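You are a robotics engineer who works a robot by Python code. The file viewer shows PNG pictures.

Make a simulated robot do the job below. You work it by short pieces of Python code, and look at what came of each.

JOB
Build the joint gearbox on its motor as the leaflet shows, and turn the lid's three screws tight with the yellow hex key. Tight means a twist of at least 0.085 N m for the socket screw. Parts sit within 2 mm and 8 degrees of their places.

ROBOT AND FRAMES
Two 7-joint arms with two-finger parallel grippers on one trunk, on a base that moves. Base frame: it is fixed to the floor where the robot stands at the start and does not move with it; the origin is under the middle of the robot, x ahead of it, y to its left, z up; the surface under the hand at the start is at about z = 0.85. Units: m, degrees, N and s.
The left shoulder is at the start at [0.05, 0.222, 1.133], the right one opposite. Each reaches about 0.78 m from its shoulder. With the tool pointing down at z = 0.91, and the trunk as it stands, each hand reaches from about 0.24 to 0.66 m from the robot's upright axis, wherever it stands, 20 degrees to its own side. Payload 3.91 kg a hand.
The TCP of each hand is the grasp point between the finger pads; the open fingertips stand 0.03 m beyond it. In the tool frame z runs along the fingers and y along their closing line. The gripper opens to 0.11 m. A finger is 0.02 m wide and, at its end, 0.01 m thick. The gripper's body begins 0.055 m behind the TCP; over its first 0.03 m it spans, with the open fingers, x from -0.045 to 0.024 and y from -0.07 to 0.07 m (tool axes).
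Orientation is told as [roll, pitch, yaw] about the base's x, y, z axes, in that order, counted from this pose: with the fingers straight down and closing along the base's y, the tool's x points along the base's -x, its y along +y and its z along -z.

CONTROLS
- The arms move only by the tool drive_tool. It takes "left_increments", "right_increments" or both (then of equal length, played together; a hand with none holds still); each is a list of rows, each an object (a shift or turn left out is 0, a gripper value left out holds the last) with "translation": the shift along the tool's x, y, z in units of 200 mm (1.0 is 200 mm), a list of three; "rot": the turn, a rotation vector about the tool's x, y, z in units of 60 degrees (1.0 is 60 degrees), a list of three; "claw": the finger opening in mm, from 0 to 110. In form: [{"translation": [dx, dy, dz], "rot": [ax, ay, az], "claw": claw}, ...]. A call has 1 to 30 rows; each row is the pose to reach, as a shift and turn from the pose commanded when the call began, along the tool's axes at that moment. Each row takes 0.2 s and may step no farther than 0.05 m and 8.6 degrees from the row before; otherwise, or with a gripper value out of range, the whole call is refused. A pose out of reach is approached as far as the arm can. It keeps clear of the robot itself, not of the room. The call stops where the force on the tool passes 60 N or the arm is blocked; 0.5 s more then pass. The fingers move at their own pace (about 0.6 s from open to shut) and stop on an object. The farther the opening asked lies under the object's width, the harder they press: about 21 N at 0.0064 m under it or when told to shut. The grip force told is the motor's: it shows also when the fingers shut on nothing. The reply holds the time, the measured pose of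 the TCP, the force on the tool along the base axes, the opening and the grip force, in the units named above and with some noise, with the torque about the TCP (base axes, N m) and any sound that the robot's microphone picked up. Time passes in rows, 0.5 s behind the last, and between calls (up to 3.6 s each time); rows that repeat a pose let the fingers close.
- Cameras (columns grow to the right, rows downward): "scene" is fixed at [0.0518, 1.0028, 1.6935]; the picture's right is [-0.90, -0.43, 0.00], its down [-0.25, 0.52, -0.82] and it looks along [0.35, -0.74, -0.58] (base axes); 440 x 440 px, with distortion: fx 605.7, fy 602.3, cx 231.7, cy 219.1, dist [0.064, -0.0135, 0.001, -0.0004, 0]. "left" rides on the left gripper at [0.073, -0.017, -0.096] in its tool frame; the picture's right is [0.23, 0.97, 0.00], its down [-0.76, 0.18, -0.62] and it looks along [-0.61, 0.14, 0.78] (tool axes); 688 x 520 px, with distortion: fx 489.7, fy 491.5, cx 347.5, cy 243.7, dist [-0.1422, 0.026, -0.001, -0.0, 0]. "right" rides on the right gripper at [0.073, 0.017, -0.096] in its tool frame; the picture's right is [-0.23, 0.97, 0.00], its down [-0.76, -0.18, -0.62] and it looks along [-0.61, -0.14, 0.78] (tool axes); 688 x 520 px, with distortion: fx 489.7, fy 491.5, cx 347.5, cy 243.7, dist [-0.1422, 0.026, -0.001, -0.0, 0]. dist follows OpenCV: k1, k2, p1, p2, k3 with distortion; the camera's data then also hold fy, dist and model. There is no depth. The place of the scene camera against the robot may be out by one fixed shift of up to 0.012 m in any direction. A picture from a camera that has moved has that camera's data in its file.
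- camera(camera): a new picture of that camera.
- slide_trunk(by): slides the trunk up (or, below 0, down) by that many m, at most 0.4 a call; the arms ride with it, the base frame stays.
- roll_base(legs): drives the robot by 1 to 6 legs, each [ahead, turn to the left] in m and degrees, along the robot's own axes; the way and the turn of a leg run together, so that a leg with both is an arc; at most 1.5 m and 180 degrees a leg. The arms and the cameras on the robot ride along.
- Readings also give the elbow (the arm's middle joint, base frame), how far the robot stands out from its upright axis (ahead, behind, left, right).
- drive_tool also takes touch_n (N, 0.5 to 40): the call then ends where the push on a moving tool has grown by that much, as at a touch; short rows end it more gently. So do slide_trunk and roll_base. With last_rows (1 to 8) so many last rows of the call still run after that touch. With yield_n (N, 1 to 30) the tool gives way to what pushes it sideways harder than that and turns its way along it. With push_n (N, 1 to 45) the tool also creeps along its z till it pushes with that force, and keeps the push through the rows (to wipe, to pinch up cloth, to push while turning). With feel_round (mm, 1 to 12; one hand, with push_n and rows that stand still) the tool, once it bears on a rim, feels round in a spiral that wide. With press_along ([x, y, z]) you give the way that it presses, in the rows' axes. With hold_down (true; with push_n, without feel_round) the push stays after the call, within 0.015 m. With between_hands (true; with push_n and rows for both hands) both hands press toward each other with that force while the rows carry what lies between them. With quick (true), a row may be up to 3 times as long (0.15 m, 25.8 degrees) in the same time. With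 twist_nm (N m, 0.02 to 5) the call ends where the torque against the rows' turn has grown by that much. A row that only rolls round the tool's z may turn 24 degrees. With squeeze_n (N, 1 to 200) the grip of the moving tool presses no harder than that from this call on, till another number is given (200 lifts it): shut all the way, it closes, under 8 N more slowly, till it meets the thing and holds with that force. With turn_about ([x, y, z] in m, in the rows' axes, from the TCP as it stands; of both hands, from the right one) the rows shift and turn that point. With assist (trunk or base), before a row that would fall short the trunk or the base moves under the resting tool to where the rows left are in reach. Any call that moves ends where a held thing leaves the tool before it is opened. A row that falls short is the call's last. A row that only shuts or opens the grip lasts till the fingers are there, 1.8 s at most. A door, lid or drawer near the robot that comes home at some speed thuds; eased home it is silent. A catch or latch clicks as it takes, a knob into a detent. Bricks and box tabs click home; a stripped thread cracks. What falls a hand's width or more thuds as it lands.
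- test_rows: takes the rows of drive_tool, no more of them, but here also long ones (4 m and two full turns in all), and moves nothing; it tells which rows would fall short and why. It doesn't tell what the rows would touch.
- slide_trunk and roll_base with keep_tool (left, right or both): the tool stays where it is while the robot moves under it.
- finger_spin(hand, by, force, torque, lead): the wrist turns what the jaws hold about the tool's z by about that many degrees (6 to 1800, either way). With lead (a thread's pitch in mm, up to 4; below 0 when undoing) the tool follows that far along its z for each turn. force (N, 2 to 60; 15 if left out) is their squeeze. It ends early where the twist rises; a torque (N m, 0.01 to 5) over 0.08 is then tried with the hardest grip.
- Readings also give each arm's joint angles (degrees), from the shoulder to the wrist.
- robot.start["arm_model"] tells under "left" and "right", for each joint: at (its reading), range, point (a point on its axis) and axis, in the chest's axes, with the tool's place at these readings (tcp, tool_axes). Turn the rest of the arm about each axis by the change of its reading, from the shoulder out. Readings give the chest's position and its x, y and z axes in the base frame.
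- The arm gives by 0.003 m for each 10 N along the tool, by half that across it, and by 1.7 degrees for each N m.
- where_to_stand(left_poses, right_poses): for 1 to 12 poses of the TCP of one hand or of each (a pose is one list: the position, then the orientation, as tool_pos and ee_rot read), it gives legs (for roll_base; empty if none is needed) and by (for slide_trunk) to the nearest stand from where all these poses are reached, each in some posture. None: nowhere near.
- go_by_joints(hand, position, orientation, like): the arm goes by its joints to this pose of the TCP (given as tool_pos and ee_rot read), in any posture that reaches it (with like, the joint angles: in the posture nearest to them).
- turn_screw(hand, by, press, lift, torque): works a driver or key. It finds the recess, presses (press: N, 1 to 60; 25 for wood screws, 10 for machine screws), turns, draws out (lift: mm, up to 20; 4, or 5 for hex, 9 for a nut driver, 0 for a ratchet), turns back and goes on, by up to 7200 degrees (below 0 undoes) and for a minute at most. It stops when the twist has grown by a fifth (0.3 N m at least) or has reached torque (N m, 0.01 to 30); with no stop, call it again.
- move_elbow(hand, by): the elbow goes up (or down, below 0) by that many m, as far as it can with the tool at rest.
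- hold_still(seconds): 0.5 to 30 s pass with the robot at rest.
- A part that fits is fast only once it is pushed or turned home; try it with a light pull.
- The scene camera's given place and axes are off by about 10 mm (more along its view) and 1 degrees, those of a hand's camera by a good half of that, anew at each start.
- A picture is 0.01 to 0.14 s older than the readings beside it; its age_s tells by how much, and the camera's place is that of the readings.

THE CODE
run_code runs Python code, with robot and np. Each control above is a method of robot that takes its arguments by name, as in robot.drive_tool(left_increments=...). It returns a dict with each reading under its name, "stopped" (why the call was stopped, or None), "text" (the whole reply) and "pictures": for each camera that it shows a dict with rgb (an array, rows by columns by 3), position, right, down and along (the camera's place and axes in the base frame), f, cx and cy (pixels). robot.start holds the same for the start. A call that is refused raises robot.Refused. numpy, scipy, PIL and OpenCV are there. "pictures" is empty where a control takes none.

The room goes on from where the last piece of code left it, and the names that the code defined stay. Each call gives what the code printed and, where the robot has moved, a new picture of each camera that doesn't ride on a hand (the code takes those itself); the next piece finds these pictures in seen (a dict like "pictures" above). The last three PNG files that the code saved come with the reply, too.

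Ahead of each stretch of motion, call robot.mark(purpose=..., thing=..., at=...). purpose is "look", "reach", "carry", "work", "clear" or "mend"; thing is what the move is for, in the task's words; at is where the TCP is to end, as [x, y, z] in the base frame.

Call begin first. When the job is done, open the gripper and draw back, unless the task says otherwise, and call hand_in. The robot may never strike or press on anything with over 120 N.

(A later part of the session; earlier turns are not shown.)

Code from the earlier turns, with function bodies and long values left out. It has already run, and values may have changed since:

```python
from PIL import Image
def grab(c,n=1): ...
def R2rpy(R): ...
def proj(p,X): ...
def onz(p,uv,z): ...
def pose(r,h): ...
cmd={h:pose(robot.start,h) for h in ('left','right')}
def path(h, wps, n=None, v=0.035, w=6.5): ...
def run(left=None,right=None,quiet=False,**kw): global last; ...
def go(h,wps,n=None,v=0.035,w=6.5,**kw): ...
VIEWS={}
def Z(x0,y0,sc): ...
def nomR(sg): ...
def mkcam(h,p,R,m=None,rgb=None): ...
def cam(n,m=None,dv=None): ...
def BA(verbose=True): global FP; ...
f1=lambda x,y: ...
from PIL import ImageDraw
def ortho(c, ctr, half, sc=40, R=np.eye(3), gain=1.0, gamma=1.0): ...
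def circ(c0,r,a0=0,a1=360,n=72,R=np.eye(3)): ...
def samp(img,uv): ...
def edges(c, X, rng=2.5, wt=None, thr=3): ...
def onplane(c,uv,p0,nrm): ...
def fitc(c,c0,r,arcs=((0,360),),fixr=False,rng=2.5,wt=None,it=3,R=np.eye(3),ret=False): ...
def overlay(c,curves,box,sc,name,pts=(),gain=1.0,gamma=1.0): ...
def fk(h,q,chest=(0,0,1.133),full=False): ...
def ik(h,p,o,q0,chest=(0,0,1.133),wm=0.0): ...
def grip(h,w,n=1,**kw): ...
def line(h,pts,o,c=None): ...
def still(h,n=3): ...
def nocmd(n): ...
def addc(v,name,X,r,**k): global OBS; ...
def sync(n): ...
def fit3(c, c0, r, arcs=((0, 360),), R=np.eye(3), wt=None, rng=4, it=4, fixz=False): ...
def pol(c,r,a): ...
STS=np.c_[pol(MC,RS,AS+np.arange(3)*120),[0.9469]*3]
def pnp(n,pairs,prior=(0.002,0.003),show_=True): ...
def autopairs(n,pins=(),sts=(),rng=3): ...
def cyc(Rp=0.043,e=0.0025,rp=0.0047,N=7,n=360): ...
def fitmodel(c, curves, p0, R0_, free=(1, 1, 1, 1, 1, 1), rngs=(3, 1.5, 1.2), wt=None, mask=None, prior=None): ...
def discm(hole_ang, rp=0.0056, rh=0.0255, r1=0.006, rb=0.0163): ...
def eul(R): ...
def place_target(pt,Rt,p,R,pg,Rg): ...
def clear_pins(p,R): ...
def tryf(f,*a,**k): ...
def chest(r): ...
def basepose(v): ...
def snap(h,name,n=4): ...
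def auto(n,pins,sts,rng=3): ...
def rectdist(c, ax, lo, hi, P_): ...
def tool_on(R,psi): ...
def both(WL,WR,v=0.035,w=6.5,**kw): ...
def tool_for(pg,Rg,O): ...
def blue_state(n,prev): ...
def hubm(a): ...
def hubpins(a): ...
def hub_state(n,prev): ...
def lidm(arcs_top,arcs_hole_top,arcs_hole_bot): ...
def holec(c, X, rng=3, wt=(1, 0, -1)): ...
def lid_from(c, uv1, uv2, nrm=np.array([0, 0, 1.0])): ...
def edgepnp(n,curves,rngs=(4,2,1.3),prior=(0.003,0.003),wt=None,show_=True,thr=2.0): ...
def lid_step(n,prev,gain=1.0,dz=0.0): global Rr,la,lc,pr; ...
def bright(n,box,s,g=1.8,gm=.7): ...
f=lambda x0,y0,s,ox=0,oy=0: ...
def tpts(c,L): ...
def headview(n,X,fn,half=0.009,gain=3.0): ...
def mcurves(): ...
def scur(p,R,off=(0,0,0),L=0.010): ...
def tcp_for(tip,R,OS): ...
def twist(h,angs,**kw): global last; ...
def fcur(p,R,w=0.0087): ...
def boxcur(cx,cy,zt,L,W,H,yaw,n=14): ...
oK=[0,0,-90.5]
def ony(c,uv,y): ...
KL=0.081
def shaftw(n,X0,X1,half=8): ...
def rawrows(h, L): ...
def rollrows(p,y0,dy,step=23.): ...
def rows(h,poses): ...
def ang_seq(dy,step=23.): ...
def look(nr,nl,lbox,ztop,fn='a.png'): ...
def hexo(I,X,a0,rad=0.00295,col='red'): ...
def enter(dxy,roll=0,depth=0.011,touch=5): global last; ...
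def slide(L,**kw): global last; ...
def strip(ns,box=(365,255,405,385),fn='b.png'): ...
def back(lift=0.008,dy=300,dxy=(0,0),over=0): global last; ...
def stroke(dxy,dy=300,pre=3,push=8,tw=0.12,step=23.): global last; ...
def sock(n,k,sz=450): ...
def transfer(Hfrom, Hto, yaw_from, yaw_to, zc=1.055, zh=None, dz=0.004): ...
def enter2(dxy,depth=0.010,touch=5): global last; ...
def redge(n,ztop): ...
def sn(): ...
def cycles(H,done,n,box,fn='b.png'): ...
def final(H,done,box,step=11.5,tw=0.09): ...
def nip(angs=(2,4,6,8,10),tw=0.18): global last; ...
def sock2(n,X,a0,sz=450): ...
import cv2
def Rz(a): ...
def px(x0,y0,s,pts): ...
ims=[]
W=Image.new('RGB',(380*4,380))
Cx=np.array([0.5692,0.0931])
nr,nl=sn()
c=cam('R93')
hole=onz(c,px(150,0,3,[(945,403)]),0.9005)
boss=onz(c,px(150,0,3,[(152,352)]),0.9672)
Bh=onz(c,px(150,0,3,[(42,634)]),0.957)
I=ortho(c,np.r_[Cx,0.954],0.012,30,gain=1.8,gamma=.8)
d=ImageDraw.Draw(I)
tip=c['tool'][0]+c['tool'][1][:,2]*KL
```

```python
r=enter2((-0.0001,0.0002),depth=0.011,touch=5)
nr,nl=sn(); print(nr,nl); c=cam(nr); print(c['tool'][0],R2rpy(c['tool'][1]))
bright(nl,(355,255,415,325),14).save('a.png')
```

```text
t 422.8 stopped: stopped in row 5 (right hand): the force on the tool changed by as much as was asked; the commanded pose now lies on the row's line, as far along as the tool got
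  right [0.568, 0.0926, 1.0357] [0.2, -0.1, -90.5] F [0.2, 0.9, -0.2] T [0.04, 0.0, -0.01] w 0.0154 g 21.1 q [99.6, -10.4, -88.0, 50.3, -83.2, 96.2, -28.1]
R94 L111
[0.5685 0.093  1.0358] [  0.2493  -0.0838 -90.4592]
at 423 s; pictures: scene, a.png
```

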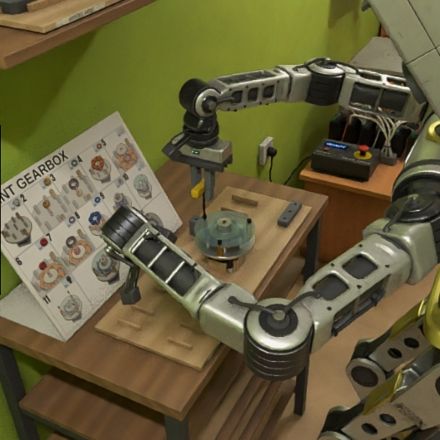

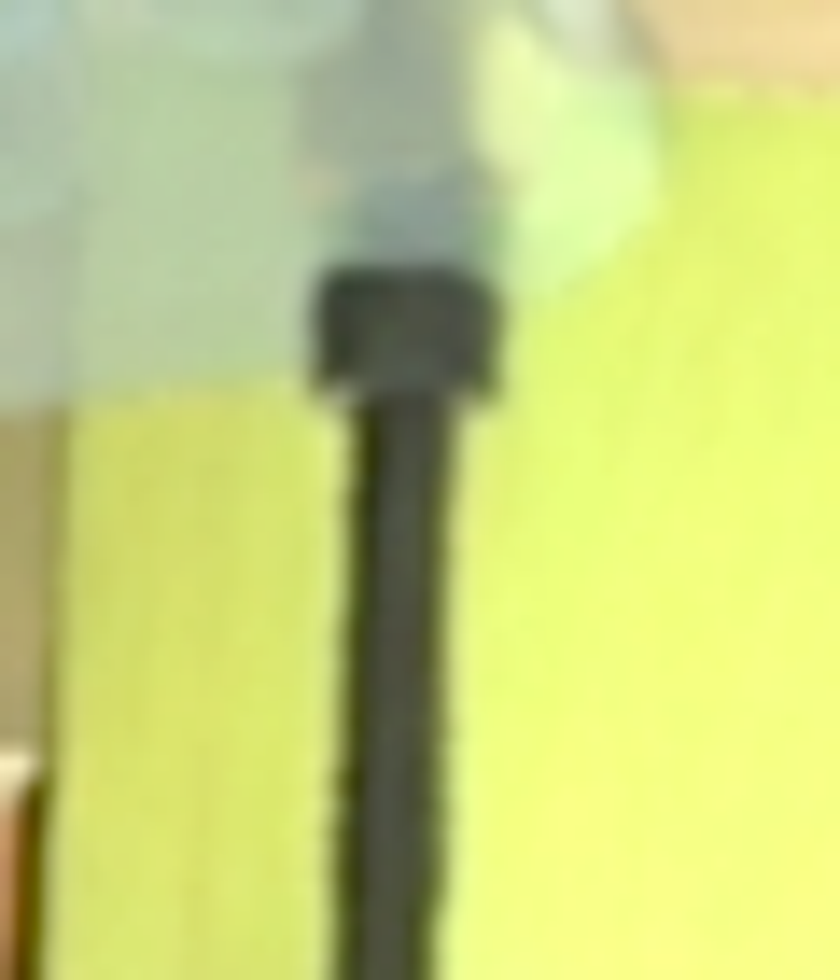

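```python
robot.mark(purpose='mend',thing="the lid's far screw",at=[0.5685,0.093,1.036])
r=nip(angs=(3,6,9,11,13,15,17,19,21,23,25),tw=0.17)
print([l for l in r['text'].split('\n') if l.startswith('right')])
```

```text
t 426.4 stopped: None
  right [0.5681, 0.0921, 1.0356] [0.1, 0.2, -114.5] F [0.2, 0.7, 7.7] T [0.15, -0.04, 0.15] w 0.0154 g 21.1 q [99.8, -10.2, -88.4, 50.4, -82.5, 95.7, -4.2]
[]
['right_tool_pos: [0.5681, 0.0921, 1.0356]', 'right_ee_rot: [0.1, 0.2, -114.5]', 'right_force: [0.2, 0.7, 7.7]', 'right_torque: [0.15, -0.04, 0.15]', 'right_width: 0.0154', 'right_grasp_force: 21.1', 'right_joint angles: [99.8, -10.2, -88.4, 50.4, -82.5, 95.7, -4.2]', 'right_elbow: [0.4131, -0.1518, 1.1918]', "right joints allow a turn about the tool's z of: [180.0, -160.0]"]
at 426 s; pictures: scene
```

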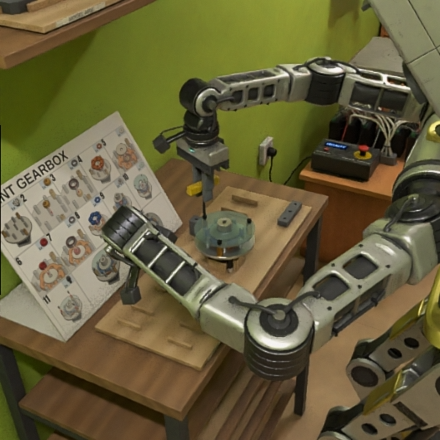

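```python
r=robot.hold_still(seconds=0.5); last=r
print([l for l in r['text'].split('\n') if l.startswith('right')][:6])
nr,nl=sn(); print(nr,nl); c=cam(nr); print(c['tool'][0],R2rpy(c['tool'][1]))
A=VIEWS['L111']['rgb']; B=VIEWS[nl]['rgb']
g=lambda x: cv2.cvtColor(x,cv2.COLOR_RGB2GRAY).astype(np.float32)
for nm,(x0,y0,x1,y1) in dict(holder=(410,175,465,245),cradle=(250,105,380,160),standA=(260,180,310,255),lid=(205,215,410,300),bg=(420,250,480,330)).items():
    print(nm,np.round(cv2.phaseCorrelate(g(A)[y0:y1,x0:x1].copy(),g(B)[y0:y1,x0:x1].copy(),cv2.createHanningWindow((x1-x0,y1-y0),cv2.CV_32F))[0],2))
a=bright('L111',(200,100,480,340),2.7); b=bright(nl,(200,100,480,340),2.7)
im=Image.new('RGB',(a.width*2,a.height)); im.paste(a,(0,0)); im.paste(b,(a.width,0)); im.save('a.png')
```

```text
['right_tool_pos: [0.568, 0.0921, 1.0356]', 'right_ee_rot: [0.1, 0.3, -114.8]', 'right_force: [0.8, 0.5, 7.5]', 'right_mean force: [-0.08, 0.16, 7.38]', 'right_torque: [0.14, -0.01, 0.17]', 'right_width: 0.0154']
R95 L112
[0.5686 0.0924 1.0356] [   0.1439    0.2867 -114.7818]
holder [ 0.41 -0.59]
cradle [ 1.04 -0.38]
standA [ 0.62 -0.04]
lid [ 0.32 -0.46]
bg [0.07 0.06]
at 427 s; pictures: scene, a.png
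```

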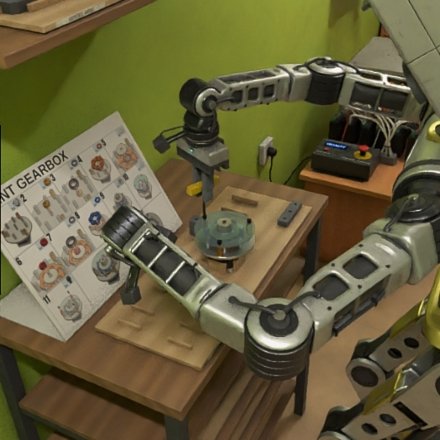

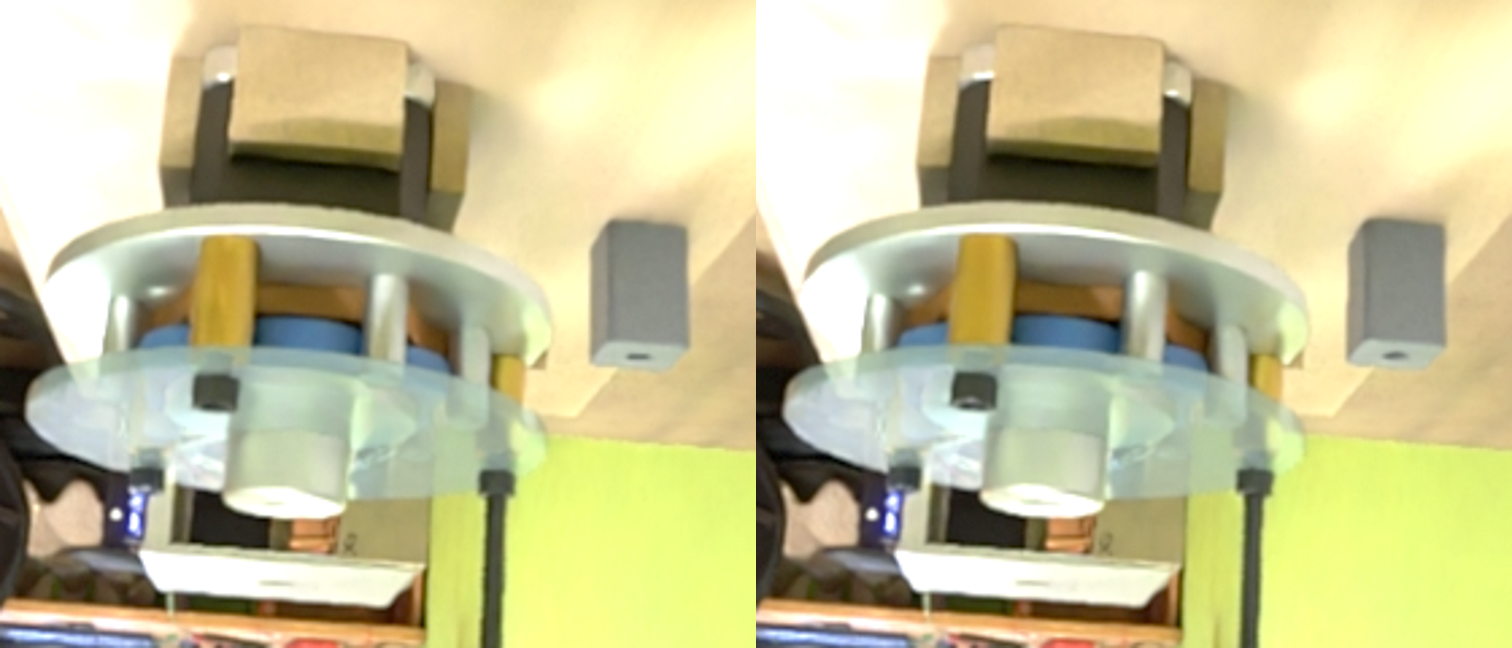

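```python
cmd['right']=pose(last,'right'); p0,R0_=cmd['right']
robot.mark(purpose='clear',thing='yellow hex key',at=[float(p0[0]),float(p0[1]),1.050])
L=[(p0+[0,0,dz],Rz(a)@R0_,None) for dz,a in ((0.001,3.5),(0.0025,6),(0.0045,6.5),(0.008,6.5),(0.012,6.5),(0.016,6.5))]
r=run(right=L,touch_n=12)
nr,nl=sn(); print(nr,nl); c=cam(nr); print(c['tool'][0],R2rpy(c['tool'][1]))
bright(nl,(200,100,480,340),3.5).save('a.png')
```

```text
t 428.7 stopped: None
  right [0.5686, 0.0906, 1.0496] [0.1, -0.1, -109.1] F [-1.1, 0.0, 0.1] T [-0.03, 0.0, 0.04] w 0.0154 g 21.2 q [101.1, -10.6, -87.7, 49.2, -82.0, 97.4, -10.3]
R96 L113
[0.5692 0.091  1.0492] [   0.1509   -0.0629 -109.0643]
at 429 s; pictures: scene, a.png
```

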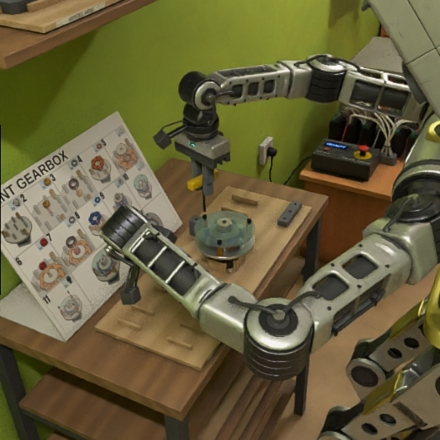

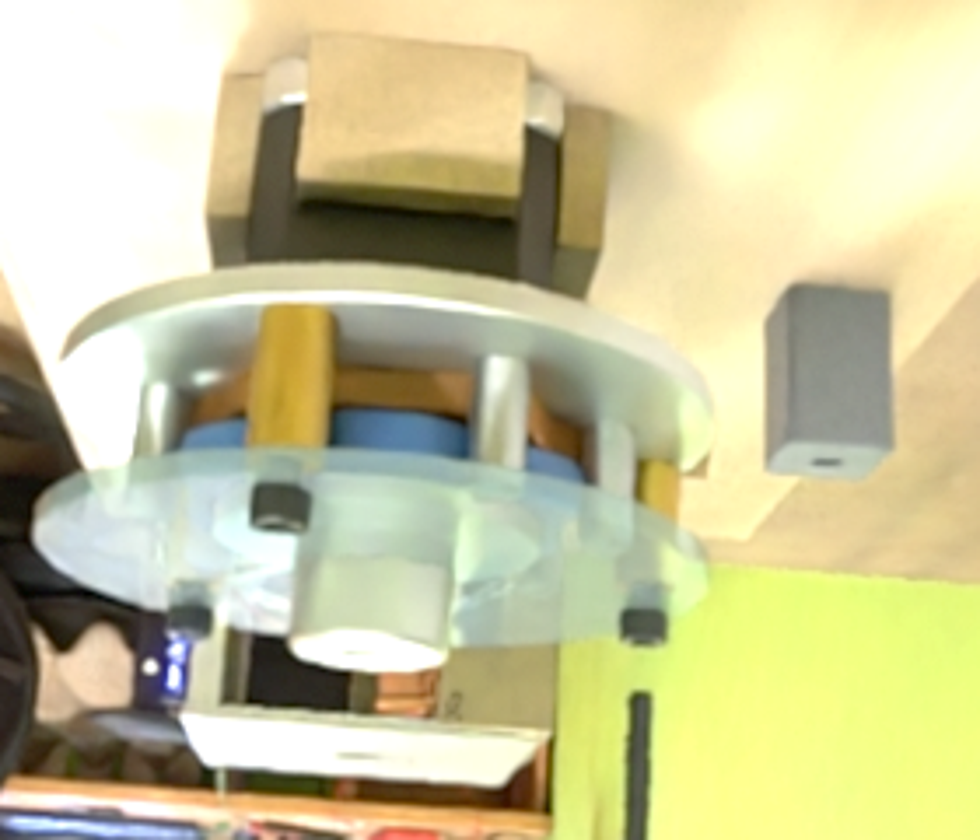

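```python
sync(nr)
HH=np.array([0.6205,0.0406,0.9005])
robot.mark(purpose='carry',thing='yellow hex key',at=[float(HH[0]),float(HH[1]),0.942])
tx,ty=HH[0]-0.0008,HH[1]+0.0004
r=go('right',[((0.600,0.061,1.046),[0,0,-99],None),((tx,ty,1.012),[0,0,-91.5],None),((tx,ty,0.9855),oK,None)],v=0.022)
nr,nl=sn(); print(nr,nl); c=cam(nr); print(c['tool'][0],R2rpy(c['tool'][1]))
tip=c['tool'][0]+c['tool'][1][:,2]*KL; print('tip',tip, proj(cam(nl),[tip,HH]))
bright(nl,(405,200,470,270),12).save('a.png')
I=ortho(c,HH,0.02,20,gain=1.5,gamma=0.8); d=ImageDraw.Draw(I)
for X,col in ((HH,'red'),(np.r_[tip[:2],0.9005],'blue')):
    u,v=I.to(X); d.ellipse([u-4,v-4,u+4,v+4],fill=col)
I.save('b.png')
ortho(c,np.array([0.5685,0.093,0.957]),0.0075,40,gain=2.5,gamma=0.8).save('c.png')
```

```text
sync [ 1.2167 -1.0598 -2.4131] [0.5692 0.091  1.0492] [   0.1509   -0.0629 -109.0643]
t 430.6 stopped: None
  right [0.6185, 0.0419, 0.9858] [-0.2, 0.0, -90.2] F [0.7, 0.3, -0.4] T [0.02, 0.0, 0.02] w 0.0154 g 21.5 q [94.1, -6.7, -91.0, 43.8, -86.0, 92.0, -39.2]
R97 L114
[0.6185 0.0424 0.9849] [ -0.1467  -0.0398 -90.1771]
tip [0.6183 0.0424 0.9039] [[434.8019 234.2336]
 [436.8293 231.2022]]
at 431 s; pictures: scene, a.png, b.png, c.png
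```

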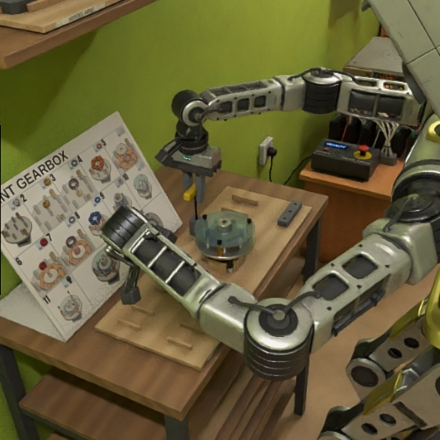

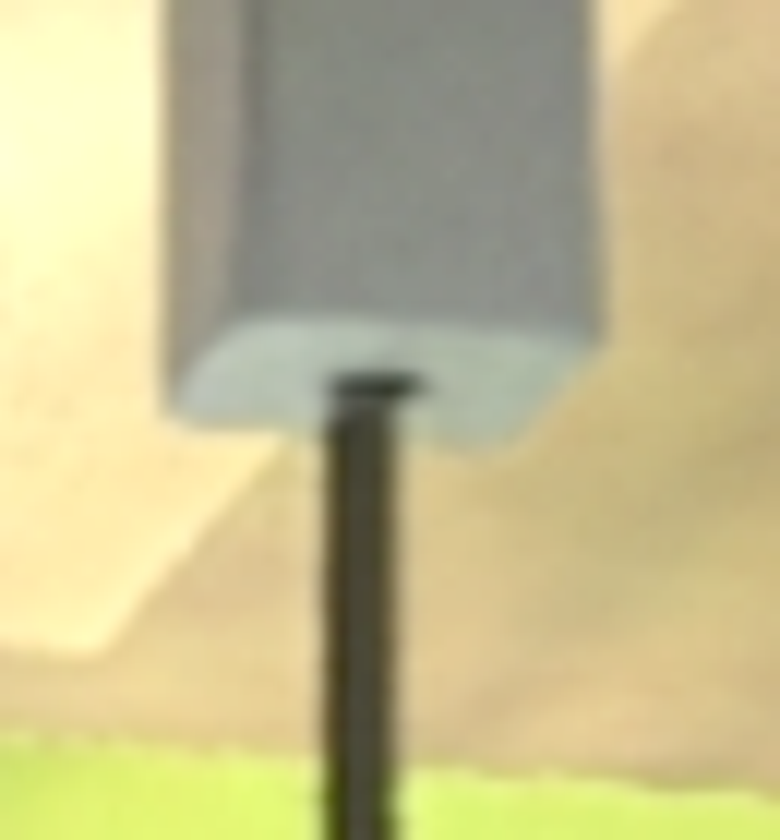

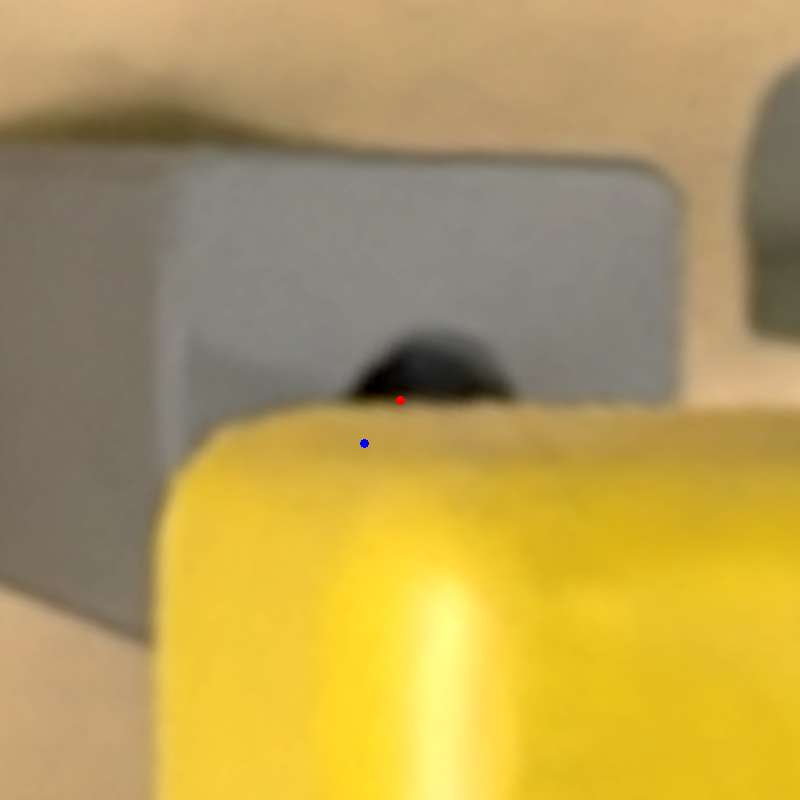

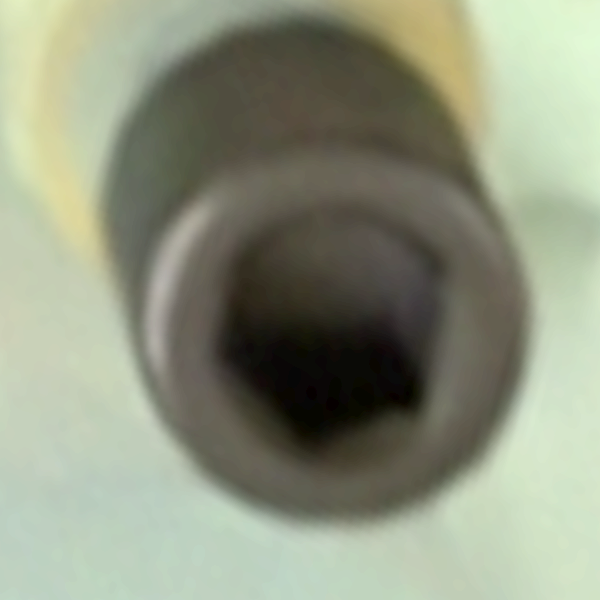

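```python
p0,R0_=cmd['right']; print(p0)
d=np.array([0.0017,-0.0028,0])
L=[(p0+d,R0_,None)]+[(p0+d+[0,0,-dz],R0_,None) for dz in (0.002,0.005,0.009,0.014,0.019,0.024,0.029,0.034,0.038,0.042,0.045,0.047)]
r=run(right=L,touch_n=4)
nr,nl=sn(); print(nr,nl); c=cam(nr); print(c['tool'][0],R2rpy(c['tool'][1]))
bright(nl,(385,160,505,330),6).save('a.png')
```

```text
[0.6197 0.041  0.9855]
t 433.9 stopped: stopped in row 13 (right hand): the force on the tool changed by as much as was asked; the commanded pose now lies on the row's line, as far along as the tool got
  right [0.6211, 0.04, 0.9418] [-0.1, 0.1, -90.1] F [0.5, 0.4, 1.0] T [0.0, 0.01, 0.01] w 0.0154 g 21.5 q [89.9, -6.5, -92.9, 43.6, -87.9, 88.0, -39.7]
R98 L115
[0.6212 0.0405 0.9417] [ -0.1189   0.0464 -90.1155]
at 434 s; pictures: scene, a.png
```

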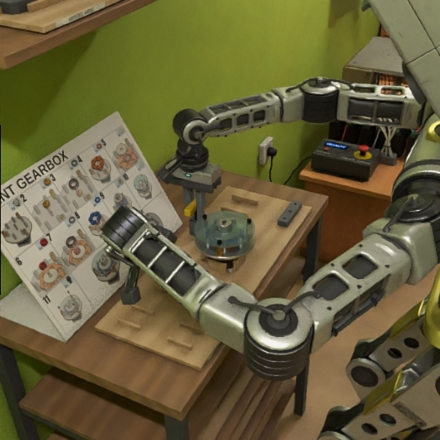

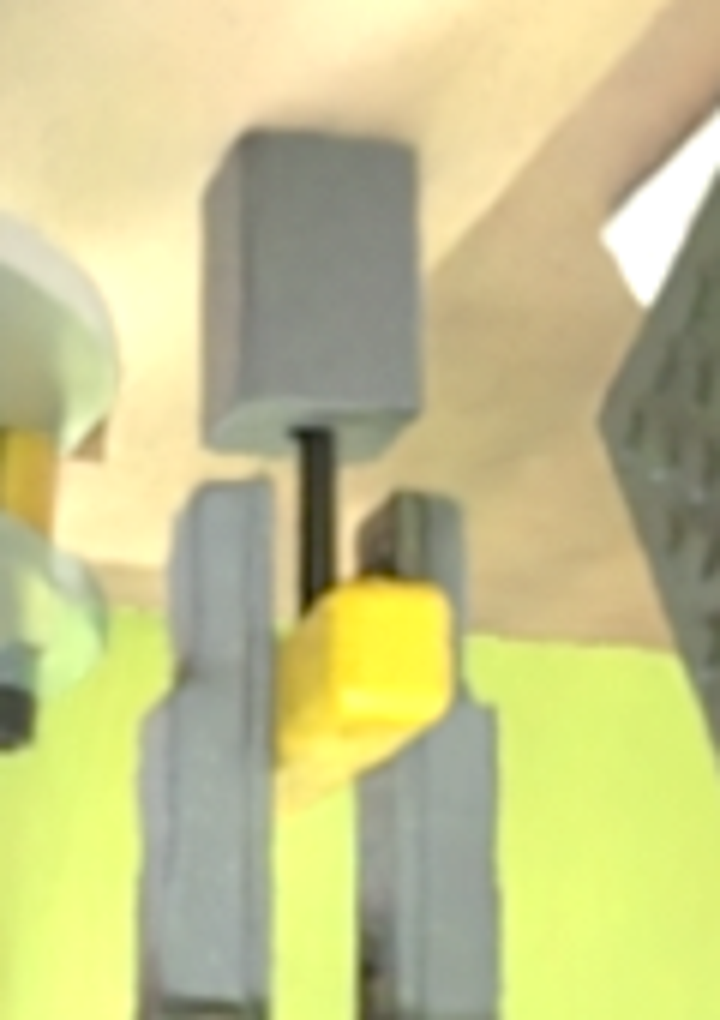

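```python
p0,R0_=cmd['right']
endR=np.array([0.50,-0.07,1.09])
robot.mark(purpose='clear',thing='yellow hex key',at=[float(x) for x in endR])
run(right=[(p0,R0_,38.)])
cmd['left']=pose(last,'left'); pl,Rl=cmd['left']
Rp=path('right',[(p0+[0,0,0.035],R0_,38.),(p0+[-0.004,-0.003,0.075],R0_,42.),(endR,[0,0,-70],70.)],v=0.03)
Lp=path('left',[(pl+[-0.01,0.04,0.04],Rl,100.)],n=len(Rp))
r=run(left=Lp,right=Rp)
nr,nl=sn(); print(nr,nl)
bright(nl,(150,60,560,380),2.8,1.4,0.8).save('a.png')
s=grab('scene',6); Image.fromarray(s['rgb']).crop((90,130,330,370)).resize((960,960),Image.BICUBIC).save('b.png')
```

```text
t 434.4 stopped: None
  right [0.621, 0.0399, 0.9417] [-0.2, 0.1, -90.1] F [-0.2, -0.8, 0.4] T [0.0, 0.01, 0.01] w 0.0382 g 0.1 q [89.8, -6.5, -92.9, 43.6, -87.9, 88.0, -39.7]
t 437.1 stopped: None
  left [0.5153, 0.3454, 1.034] [5.1, -34.8, -98.7] F [-0.4, 0.2, 1.1] T [-0.02, -0.03, 0.03] w 0.0995 g 0.2 q [75.1, 71.5, -62.0, 86.4, 118.4, -93.7, -78.8]
  right [0.4983, -0.0691, 1.0895] [0.1, -0.3, -70.1] F [0.1, -0.6, 0.0] T [-0.03, 0.0, -0.03] w 0.0697 g 0.1 q [106.1, 25.4, -84.7, 95.7, -74.3, 100.6, -37.5]
R99 L116
at 437 s; pictures: scene, a.png, b.png
```

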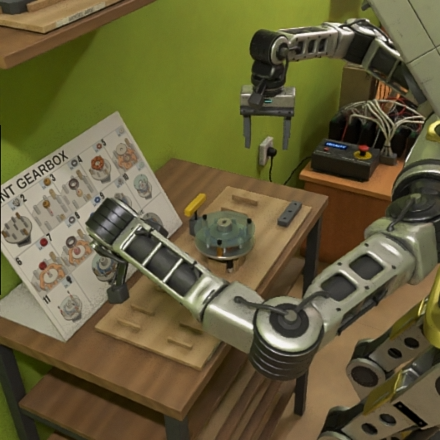

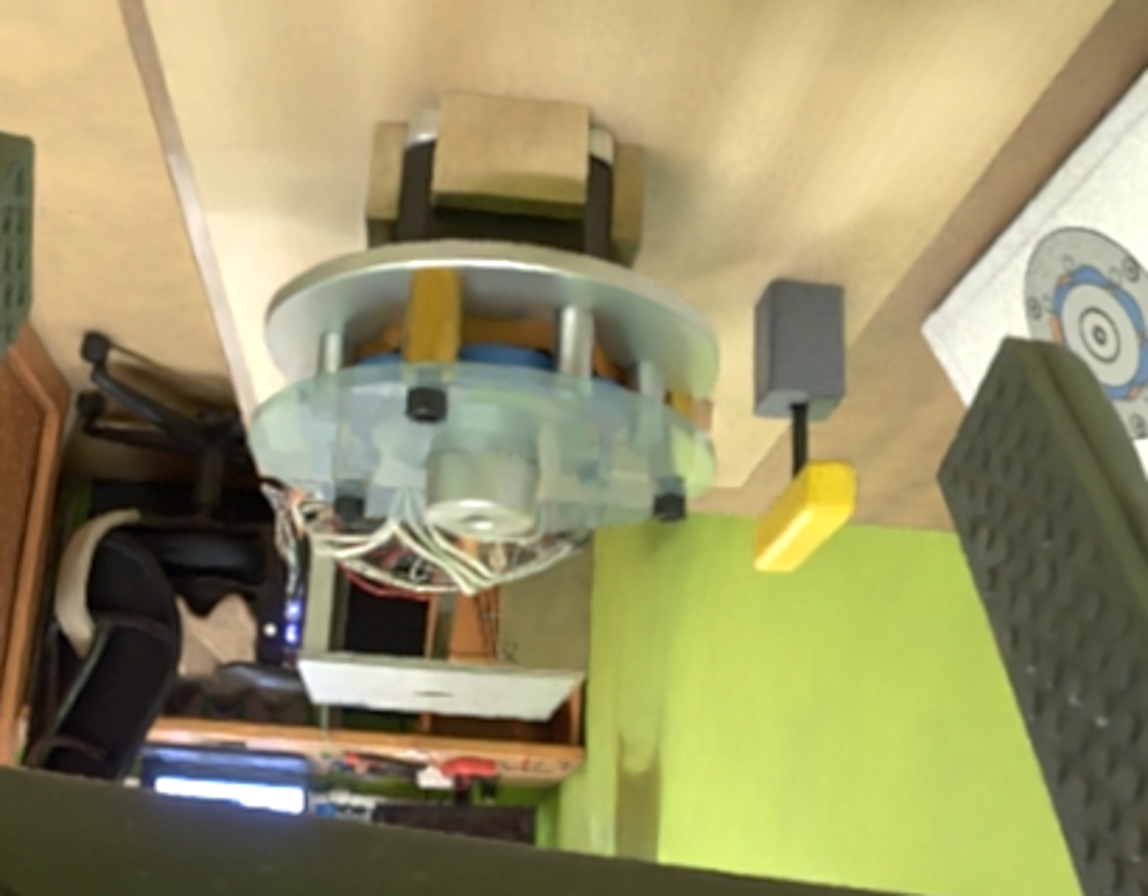

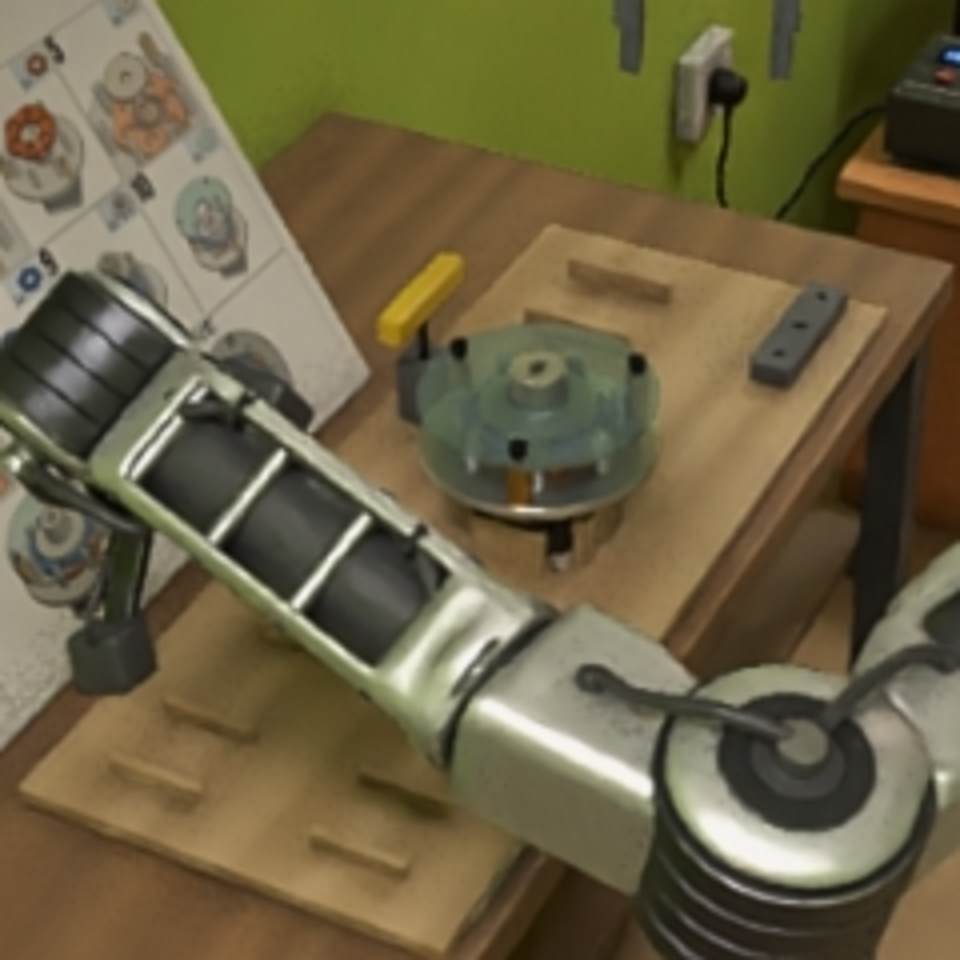

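```python
s0=robot.start['pictures']['scene']['rgb']; s1=grab('scene',6)['rgb']
im=Image.new('RGB',(1600,800))
im.paste(Image.fromarray(s0).crop((0,80,340,420)).resize((800,800),Image.BICUBIC),(0,0)); im.paste(Image.fromarray(s1).crop((0,80,340,420)).resize((800,800),Image.BICUBIC),(800,0)); im.save('a.png')
Image.fromarray(VIEWS['L116']['rgb']).rotate(180).resize((1032,780),Image.BICUBIC).save('b.png')
c=cam('L116')
# lid and screw heads as the model has them
print(proj(c,[[0.5685,0.093,0.957],[0.5015,0.159,0.957],[0.4775,0.0668,0.957]]))
```

```text
[[387.8512 243.2942]
 [302.6429 207.114 ]
 [274.0572 243.6847]]
at 437 s; pictures: a.png, b.png
```

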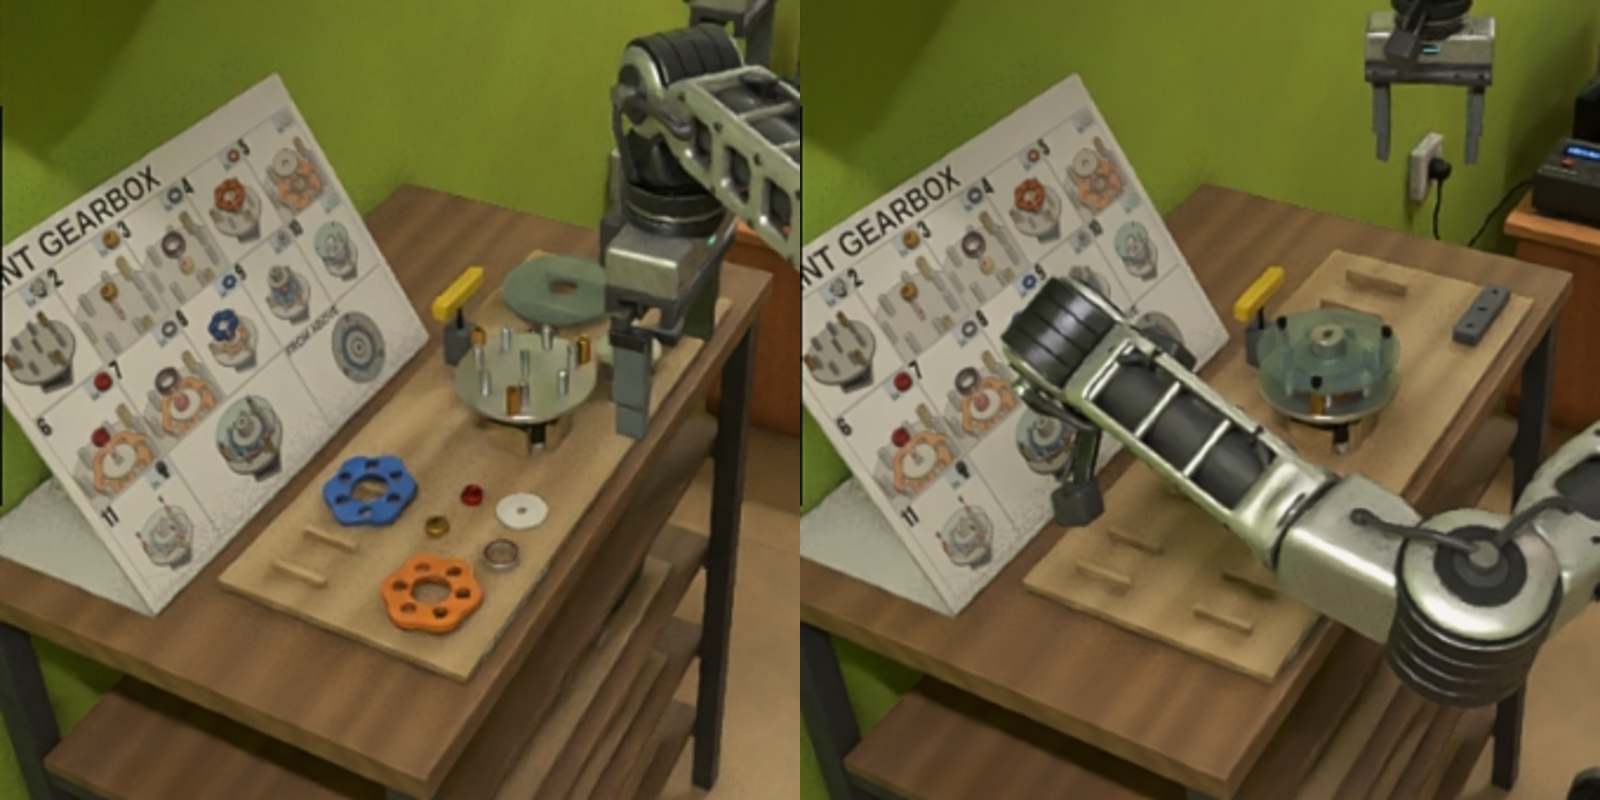

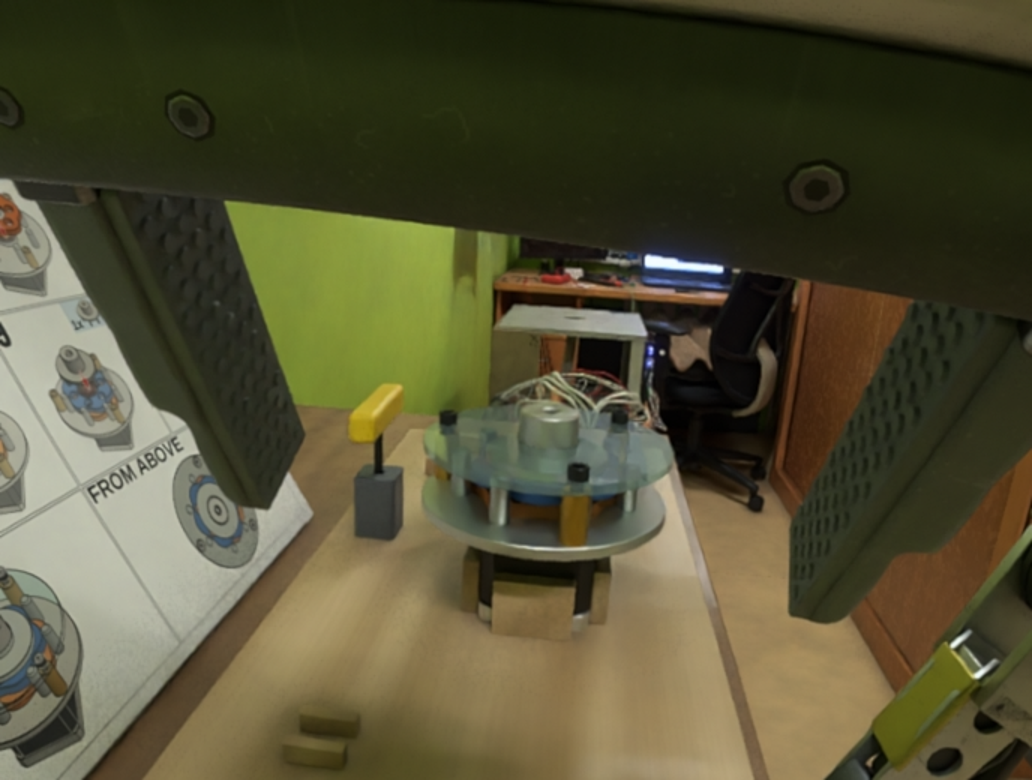

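Request:
hand_in()

```text
Handed in.
```

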